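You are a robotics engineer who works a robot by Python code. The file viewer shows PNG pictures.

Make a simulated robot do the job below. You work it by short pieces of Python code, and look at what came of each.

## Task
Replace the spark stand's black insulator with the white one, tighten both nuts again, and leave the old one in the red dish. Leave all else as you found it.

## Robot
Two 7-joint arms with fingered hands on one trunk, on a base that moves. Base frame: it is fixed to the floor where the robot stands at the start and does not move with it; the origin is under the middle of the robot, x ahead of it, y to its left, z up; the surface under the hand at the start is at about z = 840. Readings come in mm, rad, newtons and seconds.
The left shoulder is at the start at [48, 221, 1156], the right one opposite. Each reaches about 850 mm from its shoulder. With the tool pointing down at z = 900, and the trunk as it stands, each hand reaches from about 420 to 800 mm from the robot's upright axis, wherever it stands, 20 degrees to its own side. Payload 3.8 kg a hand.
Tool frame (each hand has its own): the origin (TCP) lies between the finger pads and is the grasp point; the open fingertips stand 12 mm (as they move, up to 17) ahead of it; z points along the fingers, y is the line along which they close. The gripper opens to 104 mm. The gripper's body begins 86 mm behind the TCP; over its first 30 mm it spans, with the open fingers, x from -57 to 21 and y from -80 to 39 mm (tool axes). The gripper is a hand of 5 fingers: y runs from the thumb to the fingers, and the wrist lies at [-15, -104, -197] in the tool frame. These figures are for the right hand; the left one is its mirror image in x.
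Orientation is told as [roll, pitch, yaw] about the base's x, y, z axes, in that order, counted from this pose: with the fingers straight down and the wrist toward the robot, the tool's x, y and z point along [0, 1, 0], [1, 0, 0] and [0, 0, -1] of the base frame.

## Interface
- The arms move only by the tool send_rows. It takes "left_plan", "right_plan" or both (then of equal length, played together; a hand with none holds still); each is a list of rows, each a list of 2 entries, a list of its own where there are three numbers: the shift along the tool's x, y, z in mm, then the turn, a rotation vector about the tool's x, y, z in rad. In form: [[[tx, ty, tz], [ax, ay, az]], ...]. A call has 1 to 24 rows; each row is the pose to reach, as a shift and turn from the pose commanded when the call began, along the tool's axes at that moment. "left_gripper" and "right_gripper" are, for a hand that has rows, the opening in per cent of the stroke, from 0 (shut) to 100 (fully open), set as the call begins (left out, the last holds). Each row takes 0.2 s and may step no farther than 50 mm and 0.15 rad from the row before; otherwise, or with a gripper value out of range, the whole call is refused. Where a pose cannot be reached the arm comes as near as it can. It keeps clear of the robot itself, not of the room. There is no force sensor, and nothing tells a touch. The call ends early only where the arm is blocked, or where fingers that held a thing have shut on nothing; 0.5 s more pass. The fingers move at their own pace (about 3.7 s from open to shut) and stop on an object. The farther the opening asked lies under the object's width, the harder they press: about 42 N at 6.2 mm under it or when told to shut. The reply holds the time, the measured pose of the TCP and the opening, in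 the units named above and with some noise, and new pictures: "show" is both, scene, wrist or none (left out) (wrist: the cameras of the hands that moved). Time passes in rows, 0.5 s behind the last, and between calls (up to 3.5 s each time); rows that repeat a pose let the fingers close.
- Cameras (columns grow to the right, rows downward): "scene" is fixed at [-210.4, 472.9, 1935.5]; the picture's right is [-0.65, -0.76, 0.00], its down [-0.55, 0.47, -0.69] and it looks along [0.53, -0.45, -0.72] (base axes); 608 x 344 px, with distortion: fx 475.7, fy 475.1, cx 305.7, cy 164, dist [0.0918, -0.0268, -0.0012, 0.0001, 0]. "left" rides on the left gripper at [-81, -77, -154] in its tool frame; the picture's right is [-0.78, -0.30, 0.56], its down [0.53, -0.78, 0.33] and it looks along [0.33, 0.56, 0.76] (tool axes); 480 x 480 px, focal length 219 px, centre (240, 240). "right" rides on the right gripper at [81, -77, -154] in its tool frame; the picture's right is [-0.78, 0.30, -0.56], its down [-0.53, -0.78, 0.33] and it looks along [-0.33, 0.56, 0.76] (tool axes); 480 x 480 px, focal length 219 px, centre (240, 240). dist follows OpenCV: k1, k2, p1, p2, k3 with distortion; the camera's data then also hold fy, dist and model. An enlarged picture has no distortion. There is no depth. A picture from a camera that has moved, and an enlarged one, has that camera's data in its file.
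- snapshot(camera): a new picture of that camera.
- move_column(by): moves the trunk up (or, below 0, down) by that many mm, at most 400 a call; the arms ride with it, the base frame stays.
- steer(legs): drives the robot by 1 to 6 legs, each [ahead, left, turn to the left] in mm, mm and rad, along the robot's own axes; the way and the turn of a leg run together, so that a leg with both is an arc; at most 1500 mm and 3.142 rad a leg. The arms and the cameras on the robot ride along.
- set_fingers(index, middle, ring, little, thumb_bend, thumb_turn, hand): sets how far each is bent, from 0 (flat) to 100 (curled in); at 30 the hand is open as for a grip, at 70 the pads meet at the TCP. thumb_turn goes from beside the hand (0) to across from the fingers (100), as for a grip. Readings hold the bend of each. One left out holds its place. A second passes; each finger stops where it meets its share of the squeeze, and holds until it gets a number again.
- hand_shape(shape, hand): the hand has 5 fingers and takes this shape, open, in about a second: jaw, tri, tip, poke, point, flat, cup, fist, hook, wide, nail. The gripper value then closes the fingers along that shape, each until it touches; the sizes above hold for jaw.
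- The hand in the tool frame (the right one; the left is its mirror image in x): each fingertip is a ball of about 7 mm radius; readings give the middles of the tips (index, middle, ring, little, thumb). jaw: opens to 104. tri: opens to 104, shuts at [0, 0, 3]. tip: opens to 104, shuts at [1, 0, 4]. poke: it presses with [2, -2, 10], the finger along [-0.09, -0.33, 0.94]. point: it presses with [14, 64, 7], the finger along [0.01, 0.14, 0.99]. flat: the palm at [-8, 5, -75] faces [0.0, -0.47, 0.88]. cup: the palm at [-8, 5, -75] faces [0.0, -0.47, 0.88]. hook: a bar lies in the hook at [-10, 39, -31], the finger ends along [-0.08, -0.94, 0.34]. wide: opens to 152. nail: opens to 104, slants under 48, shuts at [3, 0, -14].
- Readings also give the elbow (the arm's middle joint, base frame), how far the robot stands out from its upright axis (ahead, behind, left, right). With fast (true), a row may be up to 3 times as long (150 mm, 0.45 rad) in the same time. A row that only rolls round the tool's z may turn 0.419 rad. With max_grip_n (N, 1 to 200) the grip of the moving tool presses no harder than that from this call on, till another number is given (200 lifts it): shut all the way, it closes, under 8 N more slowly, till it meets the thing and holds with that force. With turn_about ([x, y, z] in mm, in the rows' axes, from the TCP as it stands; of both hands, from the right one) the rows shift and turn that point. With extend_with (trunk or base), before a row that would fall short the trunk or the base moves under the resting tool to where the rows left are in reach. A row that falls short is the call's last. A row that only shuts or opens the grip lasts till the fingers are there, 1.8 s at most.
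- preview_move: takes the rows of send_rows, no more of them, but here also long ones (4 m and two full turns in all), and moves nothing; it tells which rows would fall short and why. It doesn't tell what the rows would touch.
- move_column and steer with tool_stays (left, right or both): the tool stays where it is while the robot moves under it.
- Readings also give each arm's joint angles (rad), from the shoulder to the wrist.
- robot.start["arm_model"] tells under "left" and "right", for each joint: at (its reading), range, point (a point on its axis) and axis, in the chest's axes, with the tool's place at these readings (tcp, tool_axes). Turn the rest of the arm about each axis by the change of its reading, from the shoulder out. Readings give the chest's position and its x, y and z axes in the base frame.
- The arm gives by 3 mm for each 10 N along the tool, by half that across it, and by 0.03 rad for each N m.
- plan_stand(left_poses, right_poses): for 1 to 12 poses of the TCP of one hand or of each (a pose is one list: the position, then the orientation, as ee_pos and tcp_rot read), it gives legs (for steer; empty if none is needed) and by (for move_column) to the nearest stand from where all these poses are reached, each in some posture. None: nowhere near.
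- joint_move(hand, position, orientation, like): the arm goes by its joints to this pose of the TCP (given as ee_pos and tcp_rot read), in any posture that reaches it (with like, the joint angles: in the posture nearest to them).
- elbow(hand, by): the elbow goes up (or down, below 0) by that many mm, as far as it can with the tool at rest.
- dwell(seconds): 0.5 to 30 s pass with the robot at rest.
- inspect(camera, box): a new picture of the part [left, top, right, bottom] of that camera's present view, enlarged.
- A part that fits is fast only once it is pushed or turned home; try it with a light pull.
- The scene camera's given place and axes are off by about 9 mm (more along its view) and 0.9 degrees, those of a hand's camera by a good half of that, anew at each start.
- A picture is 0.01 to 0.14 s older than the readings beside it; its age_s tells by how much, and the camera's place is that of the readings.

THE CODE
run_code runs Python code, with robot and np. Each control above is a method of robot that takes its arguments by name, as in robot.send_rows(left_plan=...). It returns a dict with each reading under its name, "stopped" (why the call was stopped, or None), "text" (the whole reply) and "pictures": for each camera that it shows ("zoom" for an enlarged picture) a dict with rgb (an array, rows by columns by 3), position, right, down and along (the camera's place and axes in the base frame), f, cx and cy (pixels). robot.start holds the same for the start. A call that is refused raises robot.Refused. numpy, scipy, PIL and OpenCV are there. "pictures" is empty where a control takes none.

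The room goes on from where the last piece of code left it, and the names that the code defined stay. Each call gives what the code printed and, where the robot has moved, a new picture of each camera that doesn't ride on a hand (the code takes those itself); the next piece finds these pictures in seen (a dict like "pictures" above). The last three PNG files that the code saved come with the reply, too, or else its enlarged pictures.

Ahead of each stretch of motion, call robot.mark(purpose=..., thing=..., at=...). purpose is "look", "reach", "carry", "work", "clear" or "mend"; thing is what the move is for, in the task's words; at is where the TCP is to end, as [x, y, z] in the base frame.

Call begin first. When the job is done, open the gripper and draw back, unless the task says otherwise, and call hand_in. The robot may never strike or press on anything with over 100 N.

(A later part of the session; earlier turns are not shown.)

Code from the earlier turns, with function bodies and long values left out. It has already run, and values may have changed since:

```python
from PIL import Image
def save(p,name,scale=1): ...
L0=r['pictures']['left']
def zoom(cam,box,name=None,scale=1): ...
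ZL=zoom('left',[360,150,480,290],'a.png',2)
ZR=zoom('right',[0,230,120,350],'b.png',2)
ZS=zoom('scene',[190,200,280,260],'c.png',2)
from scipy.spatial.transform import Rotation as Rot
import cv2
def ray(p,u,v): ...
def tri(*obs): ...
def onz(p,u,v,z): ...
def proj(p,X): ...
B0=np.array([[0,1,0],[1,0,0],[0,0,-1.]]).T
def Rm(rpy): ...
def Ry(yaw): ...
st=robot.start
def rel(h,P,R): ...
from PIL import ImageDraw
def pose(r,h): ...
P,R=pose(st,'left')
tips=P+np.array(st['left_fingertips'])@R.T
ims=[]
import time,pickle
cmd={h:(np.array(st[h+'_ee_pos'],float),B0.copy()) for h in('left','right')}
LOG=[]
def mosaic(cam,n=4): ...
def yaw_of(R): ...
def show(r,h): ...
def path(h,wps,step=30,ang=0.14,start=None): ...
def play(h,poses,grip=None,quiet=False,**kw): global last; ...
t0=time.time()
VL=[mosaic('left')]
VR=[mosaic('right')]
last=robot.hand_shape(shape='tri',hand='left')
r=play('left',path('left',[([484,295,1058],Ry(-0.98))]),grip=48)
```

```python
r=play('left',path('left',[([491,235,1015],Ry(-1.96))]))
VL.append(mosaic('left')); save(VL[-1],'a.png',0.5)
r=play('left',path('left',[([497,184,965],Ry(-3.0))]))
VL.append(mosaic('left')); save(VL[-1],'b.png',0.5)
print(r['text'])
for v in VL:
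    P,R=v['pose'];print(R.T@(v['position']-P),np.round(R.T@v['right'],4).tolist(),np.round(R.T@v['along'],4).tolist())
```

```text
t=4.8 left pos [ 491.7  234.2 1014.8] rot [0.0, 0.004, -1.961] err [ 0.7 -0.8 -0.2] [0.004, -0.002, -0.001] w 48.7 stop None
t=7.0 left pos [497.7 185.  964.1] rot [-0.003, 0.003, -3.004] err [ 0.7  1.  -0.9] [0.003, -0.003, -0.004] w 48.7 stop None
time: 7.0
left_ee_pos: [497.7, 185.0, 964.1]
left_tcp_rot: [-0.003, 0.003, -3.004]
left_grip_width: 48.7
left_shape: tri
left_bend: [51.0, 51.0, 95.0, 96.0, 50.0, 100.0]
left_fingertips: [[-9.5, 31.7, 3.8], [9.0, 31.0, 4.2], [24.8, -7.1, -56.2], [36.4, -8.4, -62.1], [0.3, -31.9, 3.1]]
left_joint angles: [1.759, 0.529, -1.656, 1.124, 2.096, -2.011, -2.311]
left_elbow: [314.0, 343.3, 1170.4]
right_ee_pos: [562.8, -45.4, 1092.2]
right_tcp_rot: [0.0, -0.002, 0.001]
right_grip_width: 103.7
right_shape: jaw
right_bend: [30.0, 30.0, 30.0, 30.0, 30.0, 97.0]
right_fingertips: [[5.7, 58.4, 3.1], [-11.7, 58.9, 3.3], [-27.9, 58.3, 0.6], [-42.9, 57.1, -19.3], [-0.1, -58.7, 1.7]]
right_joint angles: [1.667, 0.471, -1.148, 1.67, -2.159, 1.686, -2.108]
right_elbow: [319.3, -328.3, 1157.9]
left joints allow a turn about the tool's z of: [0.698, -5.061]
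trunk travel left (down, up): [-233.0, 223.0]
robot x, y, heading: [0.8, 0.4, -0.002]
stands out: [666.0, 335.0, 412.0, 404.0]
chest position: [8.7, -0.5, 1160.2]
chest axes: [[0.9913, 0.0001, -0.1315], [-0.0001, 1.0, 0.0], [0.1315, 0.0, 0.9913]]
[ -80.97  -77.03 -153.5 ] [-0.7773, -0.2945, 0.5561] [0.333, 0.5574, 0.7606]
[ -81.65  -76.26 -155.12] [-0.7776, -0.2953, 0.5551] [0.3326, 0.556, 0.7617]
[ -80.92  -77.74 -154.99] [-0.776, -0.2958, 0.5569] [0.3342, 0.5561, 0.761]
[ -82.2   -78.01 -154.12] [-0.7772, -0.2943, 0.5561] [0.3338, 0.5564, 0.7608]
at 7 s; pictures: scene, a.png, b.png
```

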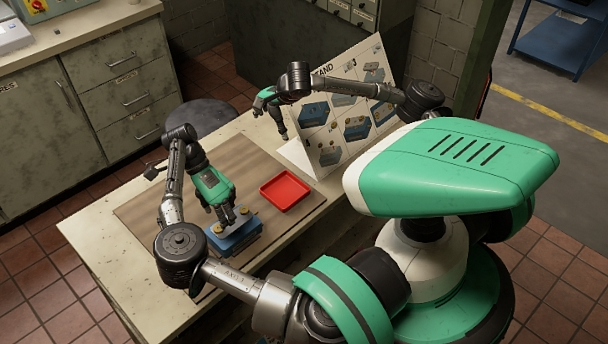

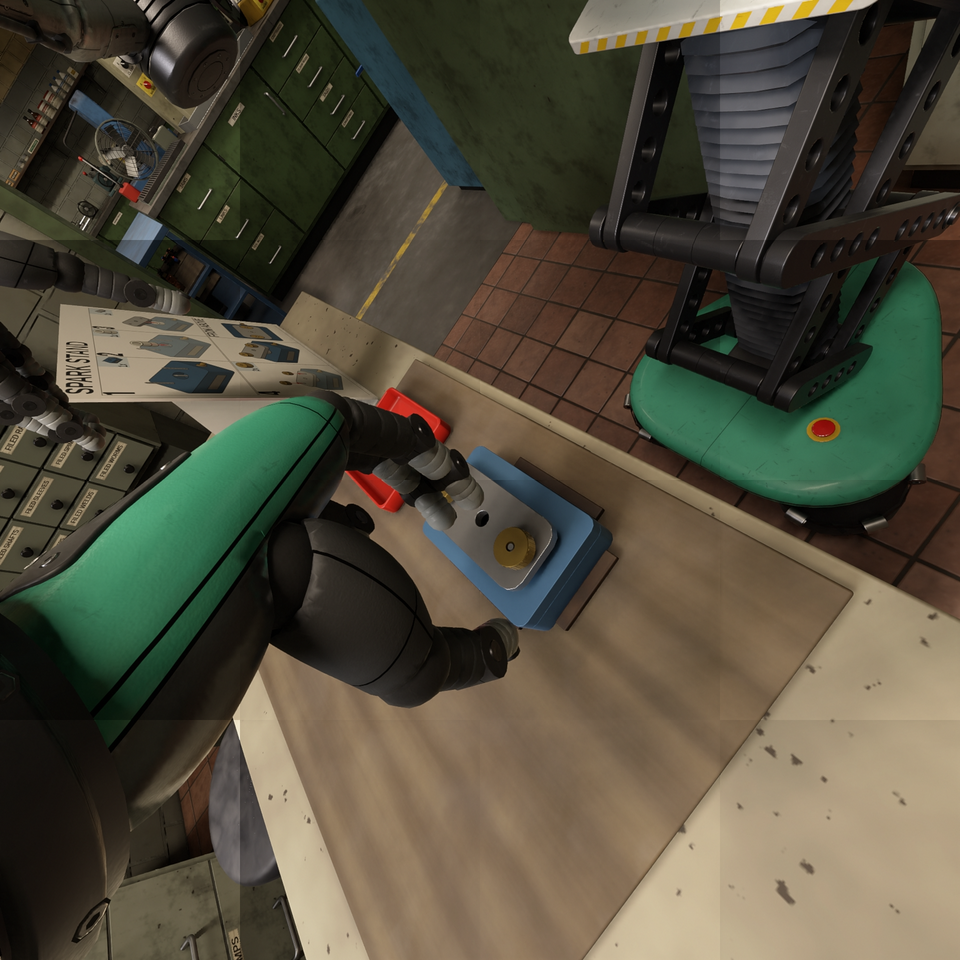

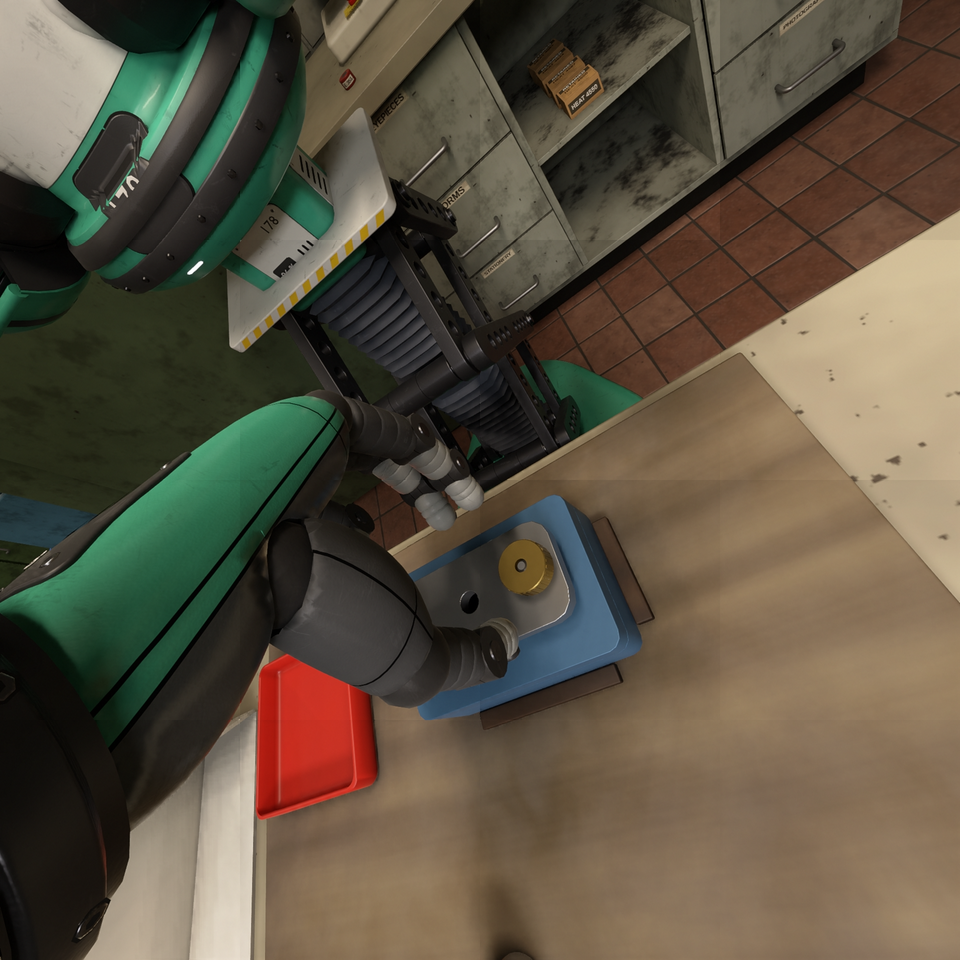

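```python
def camR(p): 
    M=np.array([p['right'],p['down'],p['along']]).T; U,_,Vt=np.linalg.svd(M); return U@Vt
VR.append(mosaic('right'))
for v in VR: print(v['position'],v['right'].tolist(),v['along'].tolist())
for v in VL:
    P,R=v['cmd'];print(R.T@(v['position']-P),np.round(R.T@v['right'],4).tolist(),np.round(R.T@v['along'],4).tolist())
def crops(items,name,half=40,sc=4,cols=4):
    ims=[]
    for v,u,w in items:
        u=int(round(u));w=int(round(w))
        im=Image.fromarray(v['rgb']).crop((u-half,w-half,u+half,w+half)).resize((2*half*sc,2*half*sc),Image.BICUBIC)
        d=ImageDraw.Draw(im); c=half*sc
        d.line([c-4,c,c+4,c],fill=(255,0,0));d.line([c,c-4,c,c+4],fill=(255,0,0)); d.text((2,2),f'{u},{w}',fill=(0,255,0))
        ims.append(np.array(im))
    while len(ims)%cols: ims.append(ims[0]*0)
    Image.fromarray(np.vstack([np.hstack(ims[i:i+cols]) for i in range(0,len(ims),cols)])).save(name)
crops([(VL[0],1673,920),(VL[1],1181,903),(VL[2],1021,1094),(VL[3],1042,1131),(VL[0],1807,853),(VL[1],1199,818),(VL[2],964,1038),(VL[3],939,1204),(VL[1],1190,710),(VR[0],78,1191),(VL[1],926,806),(VL[0],1574,536)],'a.png')
save(VR[-1],'b.png',0.5)
Image.fromarray(VL[2]['rgb']).crop((100,570,780,830)).rotate(-90,expand=True).resize((1040,1020),Image.BICUBIC).save('c.png')
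```

```text
[ 485.9   36.3 1246.5] [0.2949, -0.7758, 0.5578] [0.555, -0.3361, -0.7609]
[ 487.3   36.7 1246.3] [0.296, -0.7762, 0.5567] [0.5553, -0.3344, -0.7615]
[ -81.2  -76.8 -153.5] [-0.777, -0.2943, 0.5566] [0.3343, 0.5563, 0.7608]
[ -81.99  -78.47 -153.  ] [-0.7765, -0.2932, 0.5577] [0.336, 0.5561, 0.7601]
[ -79.89  -76.72 -155.1 ] [-0.7757, -0.2988, 0.5557] [0.3336, 0.5534, 0.7632]
[ -82.32  -78.7  -153.7 ] [-0.7777, -0.299, 0.5529] [0.3293, 0.5554, 0.7635]
at 7 s; pictures: a.png, b.png, c.png
```

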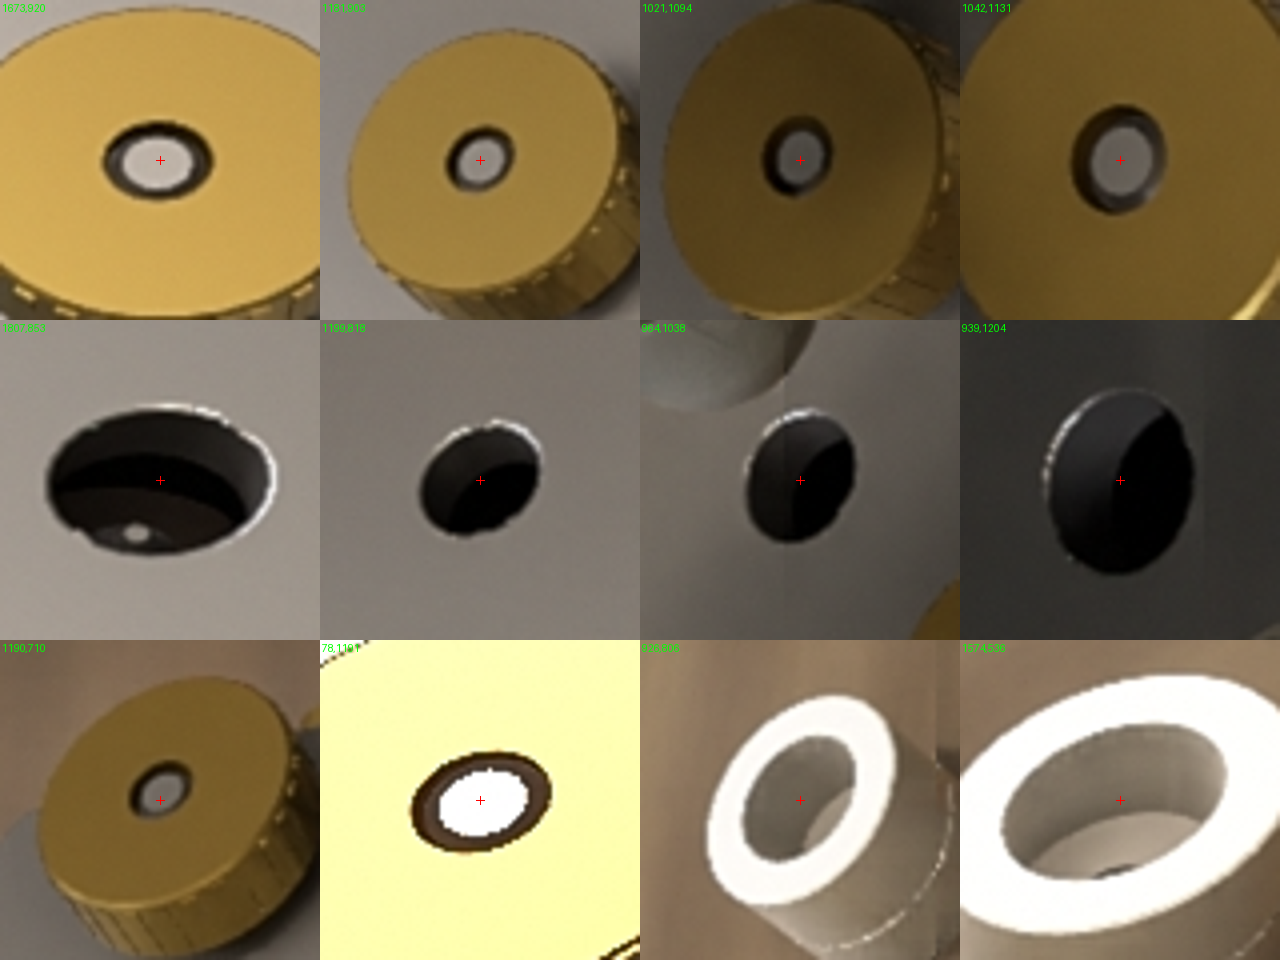

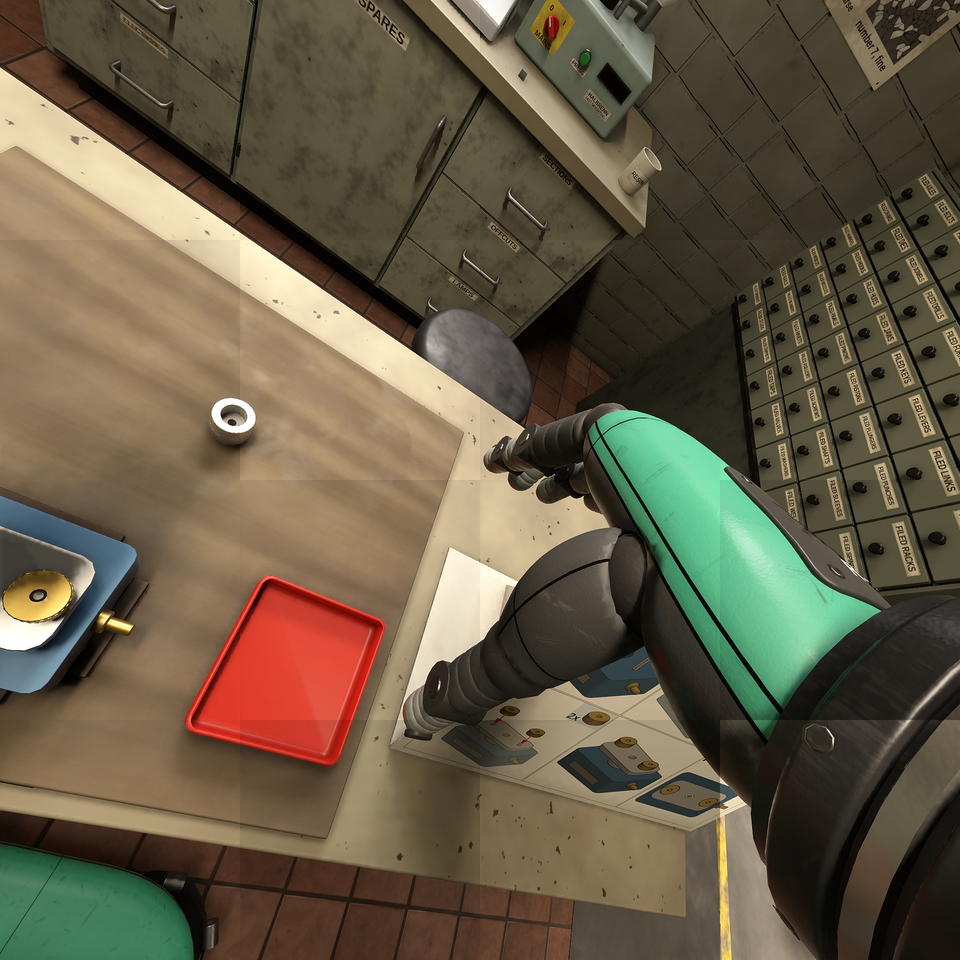

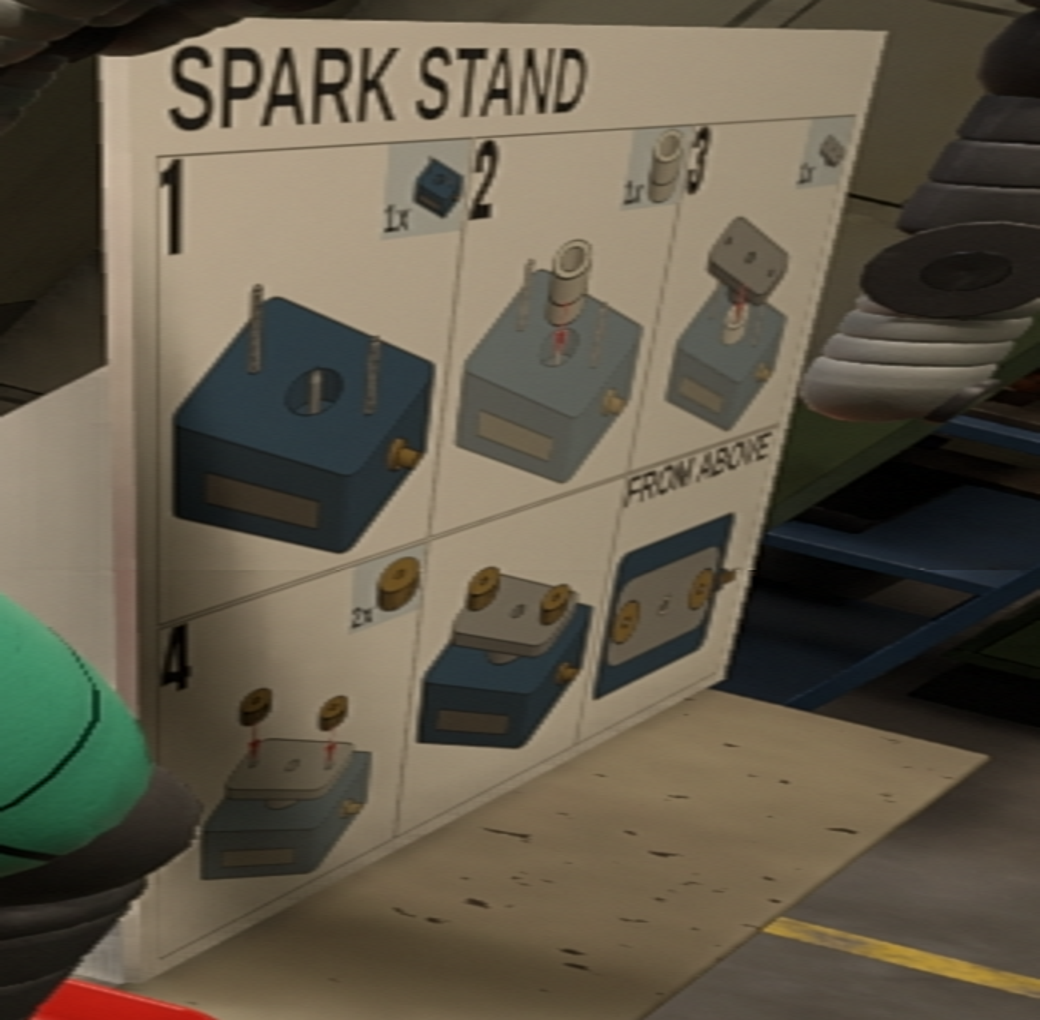

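```python
def topdown(v,z,x0,x1,y0,y1,res):
    xs=np.arange(x1,x0,-res);ys=np.arange(y1,y0,-res)
    X,Y=np.meshgrid(xs,ys,indexing='ij');Pw=np.stack([X,Y,np.full_like(X,z,dtype=float)],-1)
    uv=proj(v,Pw).astype(np.float32)
    bad=((Pw-v['position'])@v['along'])<1; uv[bad]=-10
    return cv2.remap(v['rgb'],uv[...,0]-.5,uv[...,1]-.5,cv2.INTER_CUBIC),uv
hm=np.ones((1920,1920),np.uint8)*255
cv2.fillPoly(hm,[np.array([(0,560),(170,435),(320,375),(440,400),(500,490),(530,660),(400,720),(290,690),(150,830),(70,960),(0,960)])*2],0)
HM={'left':hm,'right':hm[:,::-1].copy()}
sift=cv2.SIFT_create(contrastThreshold=0.015)
def feats(v):
    im,uv=topdown(v,835,330,950,-450,560,0.5)
    m=cv2.remap(HM[v['hand']],uv[...,0],uv[...,1],cv2.INTER_NEAREST); m=cv2.erode(m,np.ones((15,15)))
    k,d=sift.detectAndCompute(cv2.cvtColor(im,cv2.COLOR_RGB2GRAY),m)
    pt=np.array([q.pt for q in k])-0.25; W=np.stack([950-pt[:,1]*.5,560-pt[:,0]*.5,np.full(len(pt),835.)],1)
    return dict(W=W,uv=proj(v,W),d=d,ang=np.array([q.angle for q in k]),sz=np.array([q.size for q in k]),im=im)
V=VL+[VR[0]]
F=[feats(v) for v in V]
def match(a,b):
    ms=cv2.BFMatcher().knnMatch(a['d'],b['d'],k=2);out=[]
    for m,n in ms:
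        i,j=m.queryIdx,m.trainIdx
        if m.distance<0.75*n.distance and np.linalg.norm(a['W'][i]-b['W'][j])<35 and abs((a['ang'][i]-b['ang'][j]+180)%360-180)<15 and abs(np.log(a['sz'][i]/b['sz'][j]))<.3 and a['sz'][i]<25: out.append((i,j))
    return out
MM={}
for a in range(len(V)):
    for b in range(a+1,len(V)):
        MM[a,b]=match(F[a],F[b]); print(a,b,len(MM[a,b]))
Image.fromarray(np.vstack([np.hstack([F[0]['im'],F[1]['im']]),np.hstack([F[2]['im'],F[3]['im']]),np.hstack([F[4]['im'],F[4]['im']*0])])).resize((1347,1240)).save('a.png')
crops([(VL[0],1464,1416),(VL[1],1522,1384),(VL[2],1708,1182),(VL[3],1482,704),(VL[0],1780,122),(VL[1],838,606),(VR[0],926,862),(VL[0],1028,760),(VR[0],40,298),(VR[0],654,1672),(VL[1],1442,354),(VL[2],832,720)],'b.png')
```

```text
0 1 107
0 2 62
0 3 15
0 4 42
1 2 77
1 3 35
1 4 28
2 3 29
2 4 36
3 4 0
at 7 s; pictures: a.png, b.png
```

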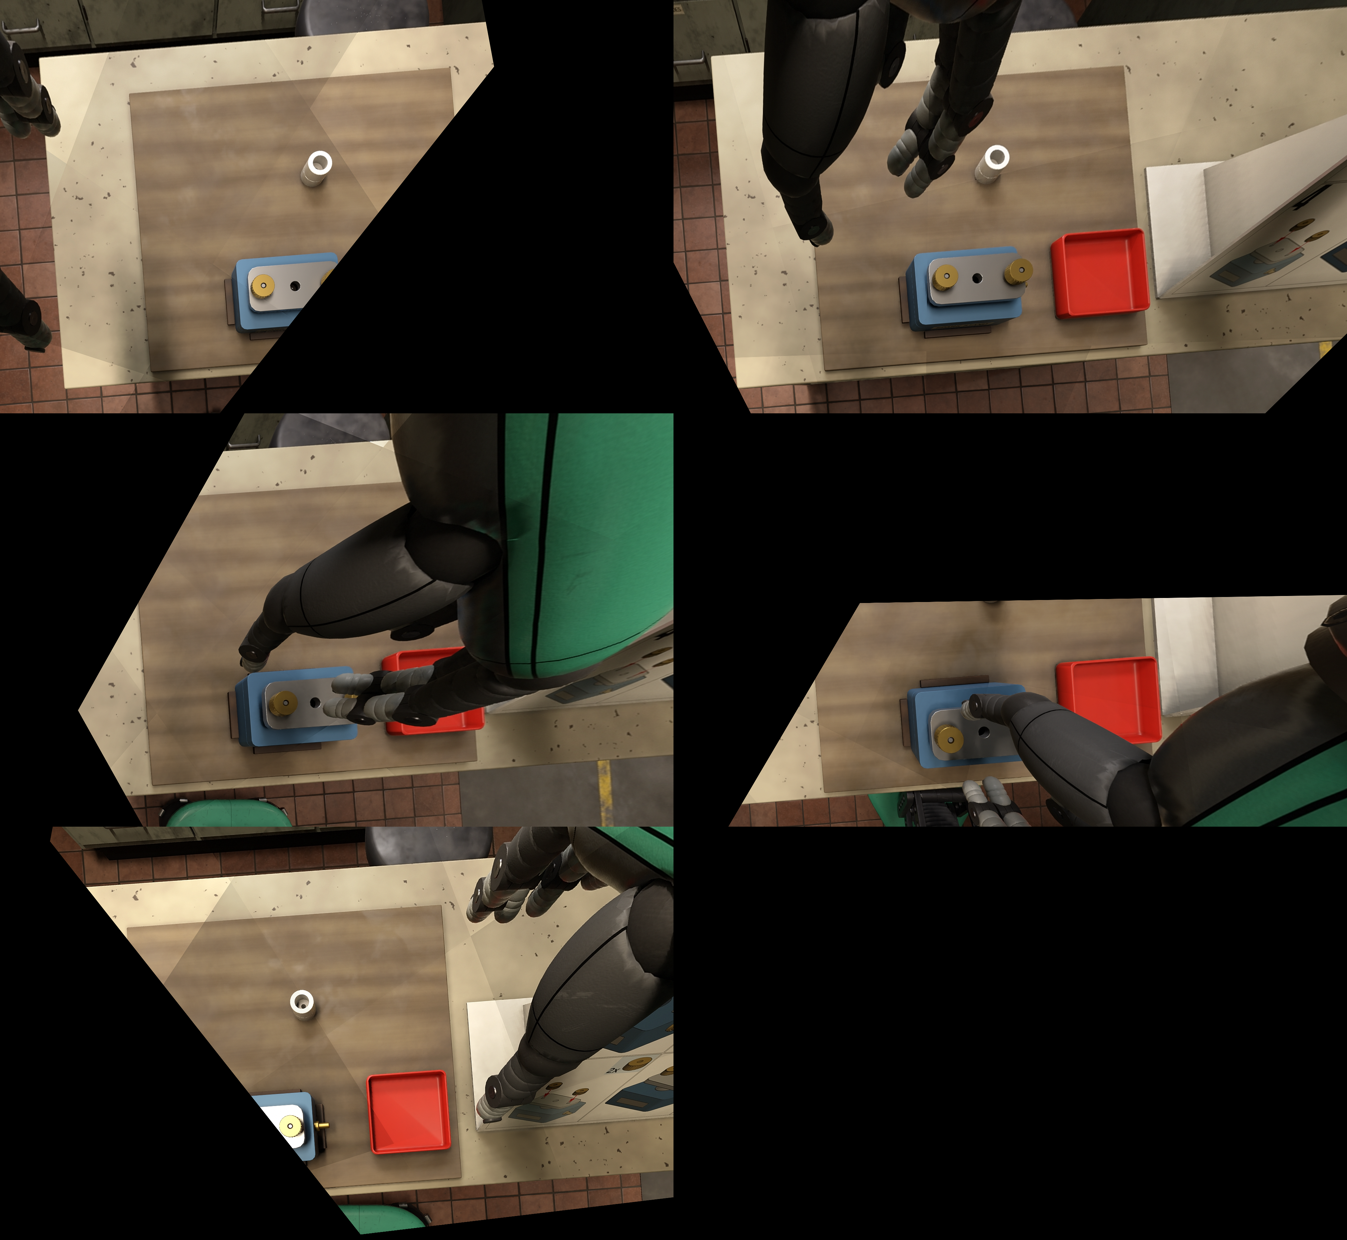

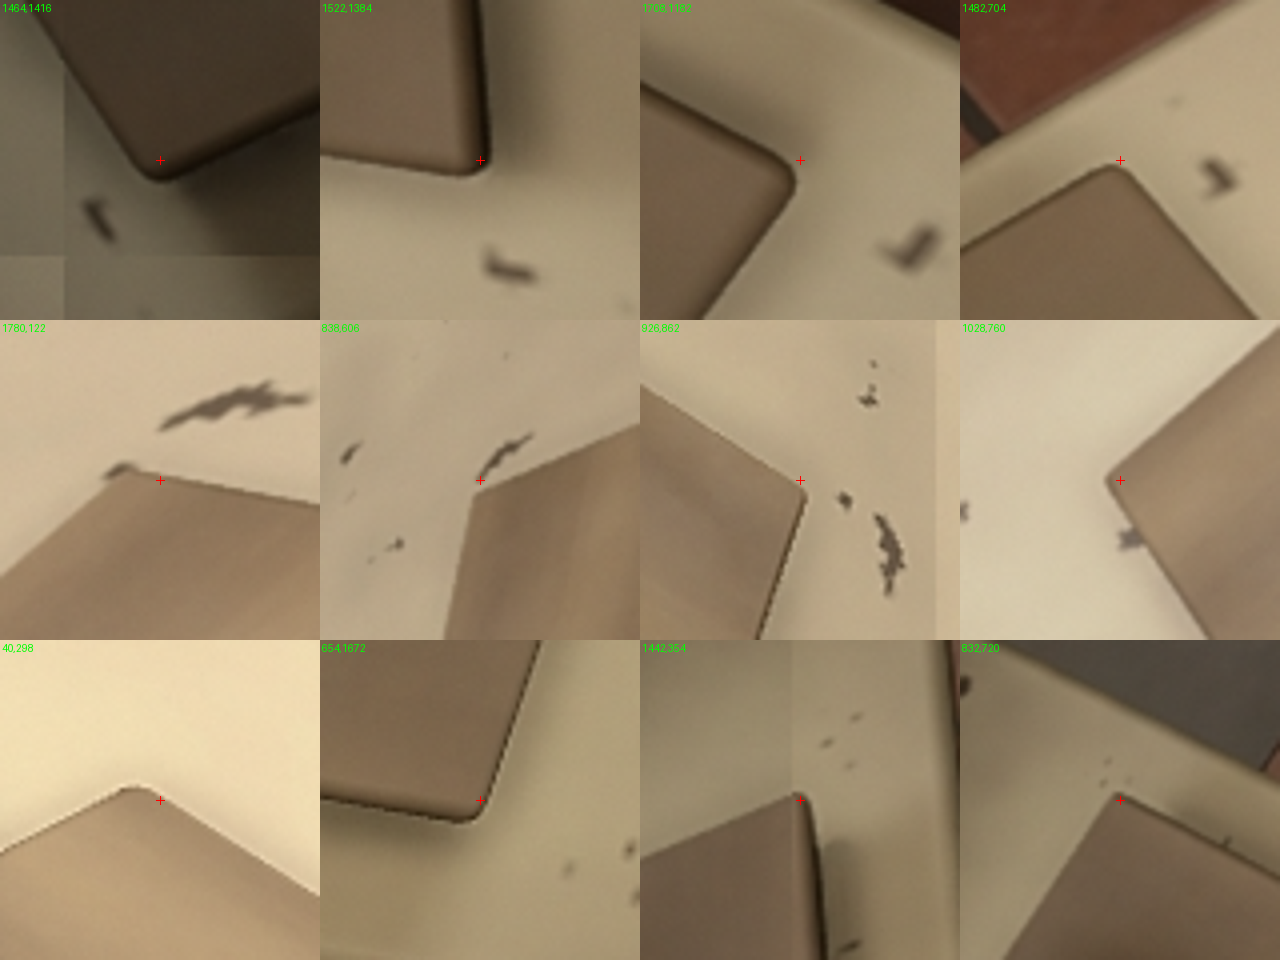

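```python
from scipy.optimize import least_squares
NOM={}
def orth(M): U,_,Vt=np.linalg.svd(M); return U@Vt
RcL=orth(np.mean([v['pose'][1].T@camR(v) for v in VL],0))
NOM['left']=(np.array([-81.3,-77.1,-154.4]),RcL)
Sx=np.diag([-1,1,1.]); NOM['right']=(Sx@NOM['left'][0],Sx@RcL@Sx)
def implied(v):
    c,Rc=NOM[v['hand']]; R=camR(v)@Rc.T; return v['position']-R@c,R
def in_table(W):
    a=np.deg2rad(4.3); d=W[:2]-np.array([398,333]); x=d@[np.cos(a),np.sin(a)]; y=d@[-np.sin(a),np.cos(a)]
    onboard=(-8<x<425) and (-490<y<12)
    return (not onboard) and -8<x<470 and y<115 and not (y<-480 and 55<x<420)
# tracks
par={}
def find(a):
    while par.setdefault(a,a)!=a: a=par[a]
    return a
for (a,b),ms in MM.items():
    for i,j in ms:
        if in_table(F[a]['W'][i]) and in_table(F[b]['W'][j]): par[find((a,i))]=find((b,j))
T={}
for k in list(par): T.setdefault(find(k),[]).append(k)
tracks=[[(a,F[a]['uv'][i]) for a,i in t] for t in T.values() if len({a for a,i in t})==len(t)]
trk_desc=[[(a,i) for a,i in t] for t in T.values() if len({a for a,i in t})==len(t)]
print(len(tracks))
named={'studL':[(0,(1672.6,920.5)),(1,(1181.1,903.1)),(2,(1021.1,1093.4)),(3,(1042.3,1131))],
'hole':[(0,(1807.2,852.8)),(1,(1199.1,817.6)),(2,(963.8,1037)),(3,(938.4,1204.3))],
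'studR':[(1,(1190.4,708)),(4,(78.9,1191.8))],
'white':[(1,(926,805.8)),(0,(1572.4,536.3)),(4,(77*4+239.5*4/6,170*4+228*4/6))],
'bc_nl':[(0,(1463.5,1417)),(1,(1519,1386.5)),(2,(1705.5,1186)),(3,(1480.3,705))],
'bc_fr':[(0,(1770.5,119)),(1,(836.5,609)),(4,(927.5,865))],
'bc_nr':[(4,(652.5,1674.5)),(1,(1441.5,352)),(2,(831,717.5))],
'bc_fl':[(0,(1024,760)),(4,(33.5,293.5))]}
def pj(C,Rc,X,f=874.8):
    d=(X-C)@Rc; return 960+f*d[...,:2]/d[...,2:]
tipobs=[]
def BA(V,tracks,named,tipobs,verbose=True):
    nv=len(V);names=list(named)
    x0=np.concatenate([np.zeros(12),np.zeros(6*nv),[835.],np.concatenate([np.mean([onz(V[a],*uv,835) for a,uv in t],0)[:2] for t in tracks]),np.concatenate([tri(*[(V[a],*uv) for a,uv in named[n]])[0] for n in names])])
    oi=np.array([a for t in tracks for a,uv in t]+[a for n in names for a,uv in named[n]])
    op=np.array([k for k,t in enumerate(tracks) for _ in t]+[len(tracks)+k for k,n in enumerate(names) for _ in named[n]])
    ouv=np.array([uv for t in tracks for a,uv in t]+[uv for n in names for a,uv in named[n]])
    imp=[implied(v) for v in V]
    def unpack(x):
        HE={h:(NOM[h][0]+x[6*k:6*k+3],Rot.from_rotvec(x[6*k+3:6*k+6]/200).as_matrix()@NOM[h][1]) for k,h in enumerate(('left','right'))}
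        Tp=[(v['pose'][0]+x[12+6*i:15+6*i],Rot.from_rotvec(x[15+6*i:18+6*i]/200).as_matrix()@v['pose'][1]) for i,v in enumerate(V)]
        o=12+6*nv; zt=x[o]; X=np.vstack([np.c_[x[o+1:o+1+2*len(tracks)].reshape(-1,2),np.full(len(tracks),zt)],x[o+1+2*len(tracks):].reshape(-1,3)])
        return HE,Tp,zt,X
    def res(x,full=False):
        HE,Tp,zt,X=unpack(x)
        C=np.array([P+R@HE[v['hand']][0] for (P,R),v in zip(Tp,V)]);RC=np.array([R@HE[v['hand']][1] for (P,R),v in zip(Tp,V)])
        d=np.einsum('ni,nij->nj',X[op]-C[oi],RC[oi]); e=960+874.8*d[:,:2]/d[:,2:]-ouv
        if full: return e
        e=e/0.5; e=np.sign(e)*np.sqrt(4*np.log1p(e**2/4))
        out=[e.ravel(),x[0:3]/3,x[3:6]/200/0.007,x[6:9]/3,x[9:12]/200/0.007]
        for i,v in enumerate(V):
            P,R=Tp[i]
            out+=[x[12+6*i:15+6*i]/0.7,x[15+6*i:18+6*i]/200/0.0012,(P+R@NOM[v['hand']][0]-v['position'])/0.7,Rot.from_matrix(R@imp[i][1].T).as_rotvec()/0.0012,(P-v['cmd'][0])/1.2]
        for h,t,uv in tipobs: out.append((pj(*HE[h],np.array(t))-uv)/4)
        return np.concatenate(out)
    s=least_squares(res,x0,max_nfev=150)
    HE,Tp,zt,X=unpack(s.x); e=res(s.x,True)
    sd=np.sqrt(np.diag(np.linalg.pinv(s.jac.T@s.jac)))
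    if verbose:
        print('med err',np.median(np.abs(e)),'zt',zt); print('HE',s.x[:12],'sd',sd[:12])
        for i in range(nv): print(i,'vs read',s.x[12+6*i:15+6*i],'vs impl',Tp[i][0]-imp[i][0],'vs cmd',Tp[i][0]-V[i]['cmd'][0],'mrad',Rot.from_matrix(Tp[i][1]@imp[i][1].T).as_rotvec()*1000)
        for k,n in enumerate(names): print(n,X[len(tracks)+k],np.abs(e[op==len(tracks)+k]).max().round(2))
    return HE,Tp,zt,{n:X[len(tracks)+k] for k,n in enumerate(names)},X[:len(tracks)],[np.abs(e[op==k]).max() for k in range(len(tracks))]
HE,Tp,zt,NP,TX,TE=BA(V,tracks,named,tipobs)
def fixcam(v,PR=None,h=None):
    h=h or v['hand']; P,R=PR if PR is not None else implied({**v,'hand':h}); Rc=R@HE[h][1]
    return {**v,'position':P+R@HE[h][0],'right':Rc[:,0],'down':Rc[:,1],'along':Rc[:,2],'T':(P,R),'hand':h}
def tipview(v,ids,half=80,sc=3):
    out=[]
    for k in ids:
        c,Rc=HE[v['hand']]; u,w=np.round(pj(c,Rc,v['tips'][k])).astype(int)
        a=np.array(Image.fromarray(v['rgb']).crop((u-half,w-half,u+half,w+half)).resize((2*half*sc,)*2,Image.BICUBIC))
        a=(255*(a/255.)**0.6).astype(np.uint8); im=Image.fromarray(a);d=ImageDraw.Draw(im)
        for t in v['tips']:
            n=(t-c)/np.linalg.norm(t-c);e1=np.cross(n,[0,0,1]);e1/=np.linalg.norm(e1);e2=np.cross(n,e1)
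            q=(pj(c,Rc,np.array([t+7*(np.cos(a)*e1+np.sin(a)*e2) for a in np.linspace(0,2*np.pi,40)]))-[u-half,w-half])*sc
            d.line([tuple(p) for p in q],fill=(255,0,0))
        d.text((2,2),f'{u-half},{w-half}',fill=(0,255,0));out.append(np.array(im))
    return out
Image.fromarray(np.vstack([np.hstack(tipview(VL[0],[1,4])+tipview(VR[0],[1])),np.hstack(tipview(VL[1],[0,4])+tipview(VR[0],[4]))])).save('a.png')
```

```text
160
med err 0.04369167998851253 zt 841.8578077871613
HE [-0.97 -0.19  5.13 -0.94  0.4   1.42  1.42  0.53 -5.08 -0.13 -0.7   0.86] sd [0.43 0.44 2.15 0.13 0.12 0.79 1.08 1.13 2.15 0.3  0.21 0.81]
0 vs read [-0.27  0.34 -0.45] vs impl [-0.52  0.08  0.4 ] vs cmd [-0.27  0.34 -0.45] mrad [ 0.32  0.34 -0.84]
1 vs read [ 0.27 -1.29  0.83] vs impl [ 0.28 -0.38  0.24] vs cmd [-0.73  0.71 -0.97] mrad [ 0.62 -0.49 -2.71]
2 vs read [ 0.53  0.3  -0.01] vs impl [-0.25 -0.13 -0.67] vs cmd [ 1.23 -0.5  -0.21] mrad [-0.44  1.2   3.61]
3 vs read [0.27 0.56 0.01] vs impl [-0.54 -0.4   0.27] vs cmd [ 0.97  1.56 -0.89] mrad [-0.04 -0.01 -0.21]
4 vs read [-0.02 -0.02  0.68] vs impl [ 0.4   0.4  -0.63] vs cmd [-0.02 -0.02  0.68] mrad [ 1.46 -1.66  1.  ]
studL [493.43 190.34 927.83] 0.18
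hole [496.34 148.4  914.21] 0.25
studR [499.37 106.72 927.71] 0.13
white [669.38 101.03 880.21] 0.39
bc_nl [394.61 330.6  853.32] 2.79
bc_fr [823.1  -97.24 853.59] 0.67
bc_nr [ 427.06 -124.61  853.84] 1.05
bc_fl [790.92 359.18 852.86] 0.23
at 7 s; pictures: a.png
```

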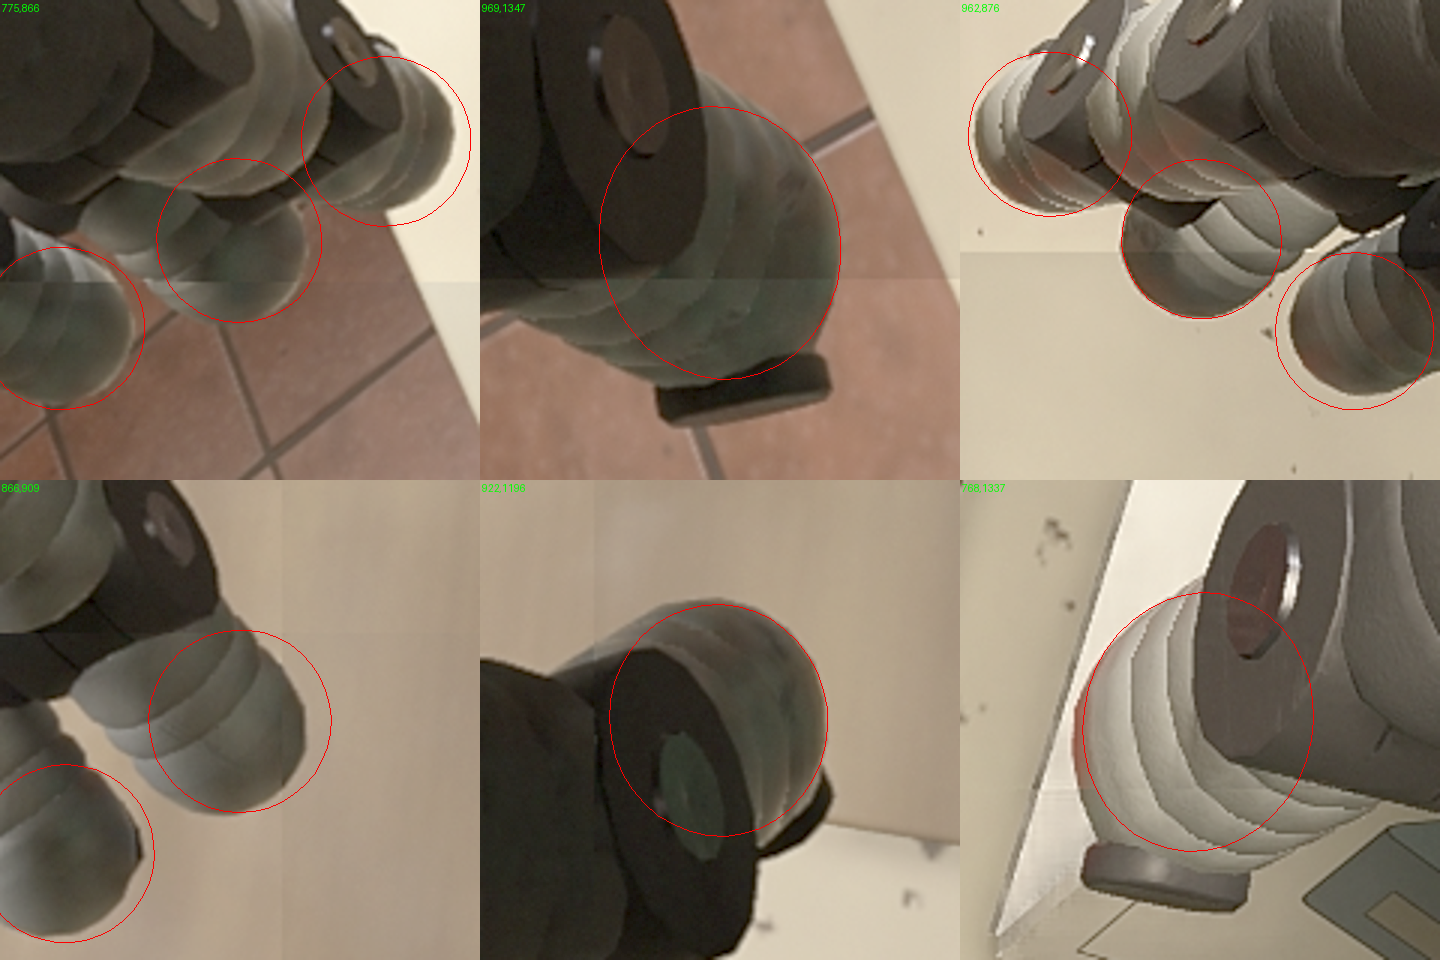

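```python
VF=[fixcam(v,t) for v,t in zip(V,Tp)]
ZT=zt; ZB=853.6
def feats2(v):
    im,uv=topdown(v,ZT,330,950,-450,560,0.5)
    m=cv2.remap(HM[v['hand']],uv[...,0],uv[...,1],cv2.INTER_NEAREST); m=cv2.erode(m,np.ones((15,15)))
    k,d=sift.detectAndCompute(cv2.cvtColor(im,cv2.COLOR_RGB2GRAY),m)
    pt=np.array([q.pt for q in k])-0.25; W=np.stack([950-pt[:,1]*.5,560-pt[:,0]*.5,np.full(len(pt),ZT)],1)
    ok=np.array([in_table(w) for w in W])
    return dict(W=W[ok],uv=proj(v,W[ok]),d=d[ok],ang=np.array([q.angle for q in k])[ok],sz=np.array([q.size for q in k])[ok])
MAP=[feats2(v) for v in VF]
def localize(v,extra=(),verbose=True):
    g=fixcam(v); f=feats2(g); X=[];U=[]
    for m in MAP:
        if len(f['W'])<2: break
        for i,j in match(f,m):
            if np.linalg.norm(f['W'][i]-m['W'][j])<15: X.append(m['W'][j]);U.append(f['uv'][i])
    for x_,u_ in extra: X+= [x_]*3;U+=[u_]*3
    X=np.array(X).reshape(-1,3);U=np.array(U).reshape(-1,2);P0,R0_=g['T'];P0=(P0+v['pose'][0])/2;c,Rc=HE[v['hand']]
    def un(x): return P0+x[:3],Rot.from_rotvec(x[3:]/200).as_matrix()@R0_
    def res(x):
        P,R=un(x); return np.r_[((pj(P+R@c,R@Rc,X)-U)/0.5).ravel(),x[:3]/1.5,x[3:]/200/0.004]
    s=least_squares(res,np.zeros(6),loss='soft_l1'); s=least_squares(res,s.x,loss='cauchy')
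    P,R=un(s.x); e=np.abs(res(s.x)[:-6])*.5; sd=np.sqrt(np.diag(np.linalg.pinv(s.jac.T@s.jac)))
    if verbose: print('loc n',len(X),'med',np.round(np.median(e),2),'TCP',P,'sd',sd[:3],'vs cmd',P-v['cmd'][0],'vs read',s.x[:3],'rot vs cmd mrad',Rot.from_matrix(R@v['cmd'][1].T).as_rotvec()*1000)
    return fixcam(v,(P,R))
def circ(C,r,n=48,N=None):
    a=np.linspace(0,2*np.pi,n+1); Q=np.stack([r*np.cos(a),r*np.sin(a),0*a],1)
    if N is not None: Q=Rot.from_rotvec([N[0],N[1],0]).apply(Q)
    return np.array(C)+Q
def overlay(v,polys,box=None,sc=2,gamma=0.7):
    a=(255*(v['rgb']/255.)**gamma).astype(np.uint8); im=Image.fromarray(a)
    if box is None: box=(0,0,im.width,im.height)
    box=[int(b) for b in box]
    im=im.crop(box); im=im.resize((int(im.width*sc),int(im.height*sc)),Image.BICUBIC); d=ImageDraw.Draw(im)
    for k,p in enumerate(polys):
        q=(proj(v,p)-box[:2])*sc; d.line([tuple(x) for x in q],fill=[(255,0,0),(0,255,0),(0,255,255),(255,0,255)][k%4])
    return im
SL=NP['studL'].copy();SR=NP['studR'].copy();CH=NP['hole'].copy()
def tcp_for(C,yaw,off=(0,1.1,0)): 
    R=Ry(yaw); return np.array(C,float)-R@np.array(off,float),R
bias=np.array([0.6,0.9,-0.5])
P,R=tcp_for([SL[0],SL[1],926.5],-3.0)
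r=play('left',path('left',[(P-bias+[0,0,16],R,12),(P-bias,R,6)]),grip=37)
v=localize(mosaic('left'))
GB=[200,240,280,320]
z=fixcam(zoom('left',GB),v['T'],'left')
overlay(z,[circ(SL+[0,0,.3],13),circ(SL+[0,0,.3],3.2),circ(SL+[0,0,-13.5],13),circ(SL+[0,0,-10.7],13)]).save('a.png'); save(v,'b.png',.5)
print(v['T'][1].T@(SL-v['T'][0]),last['left_fingertips'])
zoom('scene',[190,185,280,250],'c.png',2);
```

```text
t=8.3 left pos [493.7 188.4 927.5] rot [-0.006, 0.003, -3.001] err [-0.22 -1.19  0.5 ] [0.006, -0.002, -0.001] w 36.8 stop None
loc n 36 med 0.16 TCP [493.43 189.45 928.  ] sd [0.29 0.31 0.77] vs cmd [-0.49 -0.14  1.  ] vs read [0.07 1.31 0.77] rot vs cmd mrad [ 3.82 -2.82 -0.64]
[-0.88 -0.12  0.18] [[-8.5, 26.3, 4.5], [8.6, 25.2, 4.2], [24.8, -7.1, -56.2], [36.4, -8.4, -62.1], [0.1, -26.5, 3.5]]
at 8 s; pictures: scene, a.png, b.png, c.png
```

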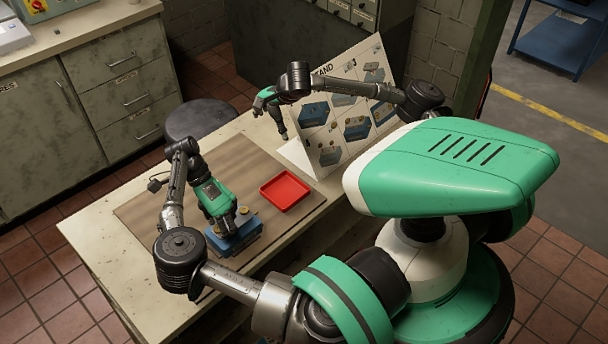

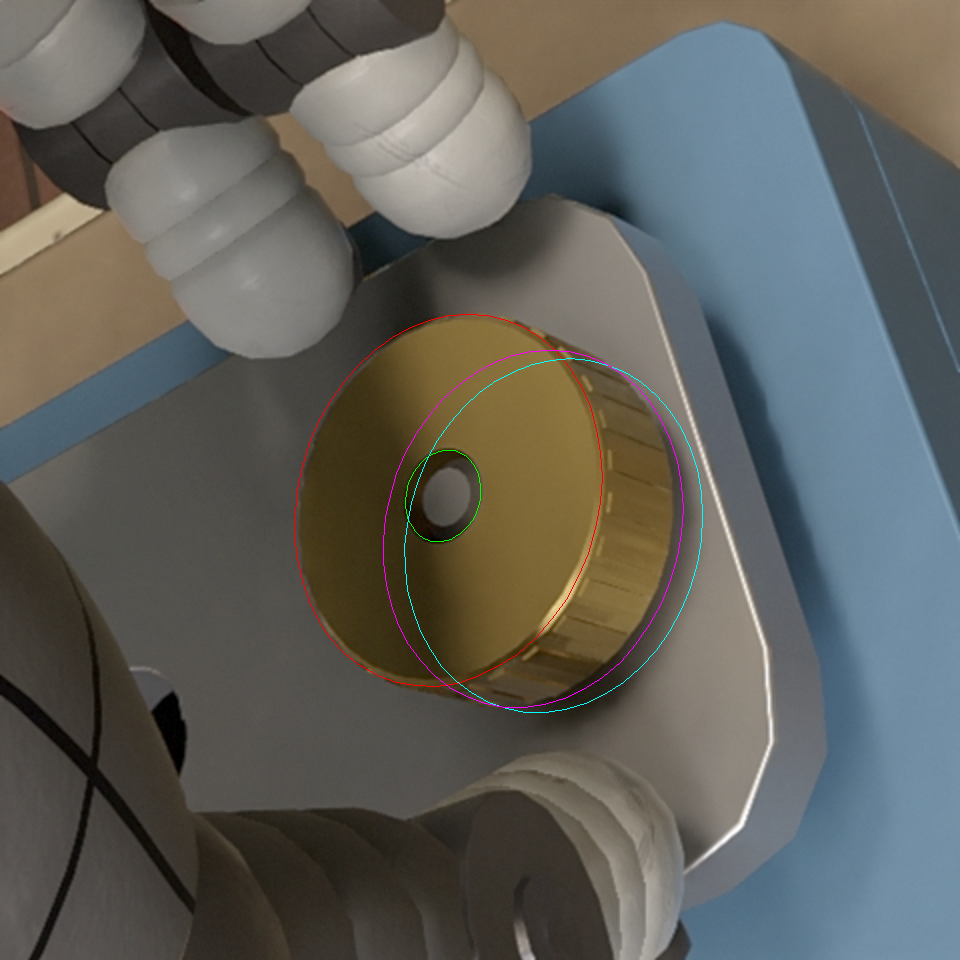

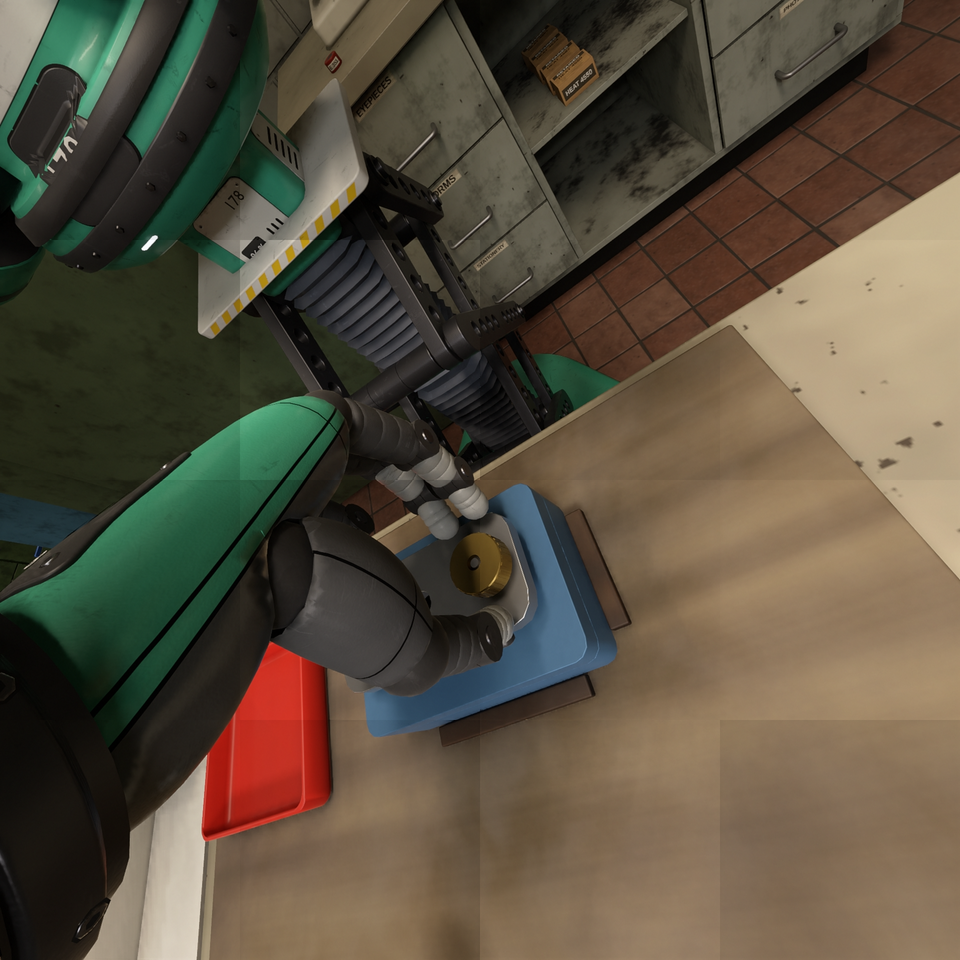

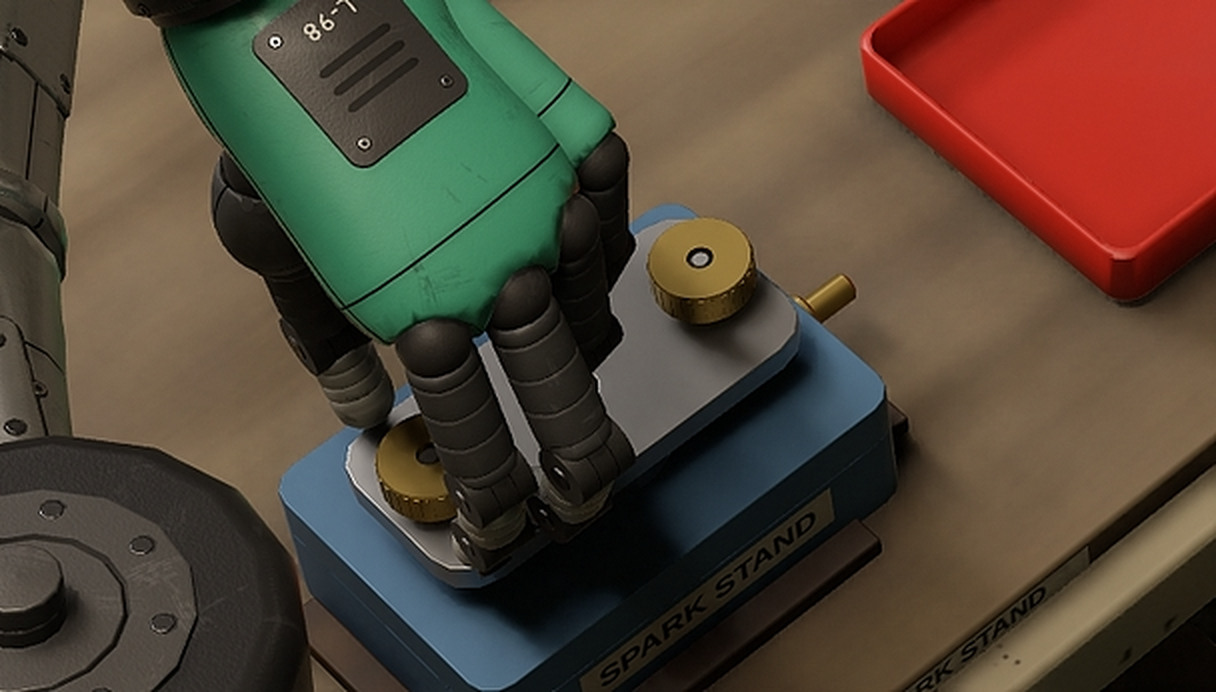

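```python
bias=np.array([0.1,0.3,0.2])
P,R=tcp_for([SL[0],SL[1],926.8],-3.0)
r=play('left',[(P-bias,R)]*4,grip=14,max_grip_n=30)
def look(h='left',S=None,name='a.png',dz=0.3,loc=True):
    v=mosaic(h); v=localize(v) if loc else fixcam(v)
    z=fixcam(zoom(h,GB),v['T'],h)
    if S is not None:
        overlay(z,[circ(S+[0,0,dz],13),circ(S+[0,0,dz],3.2),circ(S,2)]).save(name)
        print('stud in tool',v['T'][1].T@(S-v['T'][0]))
    print(last[h+'_fingertips'])
    return v,z
v,z=look('left',SL)
```

```text
t=10.3 left pos [494.4 190.  926.5] rot [-0.006, 0.003, -3.001] err [-0.02 -0.19 -0.1 ] [0.006, -0.002, -0.001] w 18.0 stop None
loc n 37 med 0.11 TCP [494.98 190.87 926.51] sd [0.27 0.29 0.73] vs cmd [ 0.56  0.68 -0.09] vs read [0.32 0.63 0.22] rot vs cmd mrad [3.59 0.2  1.15]
stud in tool [ 0.31  1.61 -1.32]
[[-9.1, 16.9, 3.8], [11.2, 15.0, 2.8], [24.9, -5.7, -64.3], [37.1, -5.7, -69.0], [-0.7, -15.2, 1.6]]
at 10 s; pictures: scene, a.png
```

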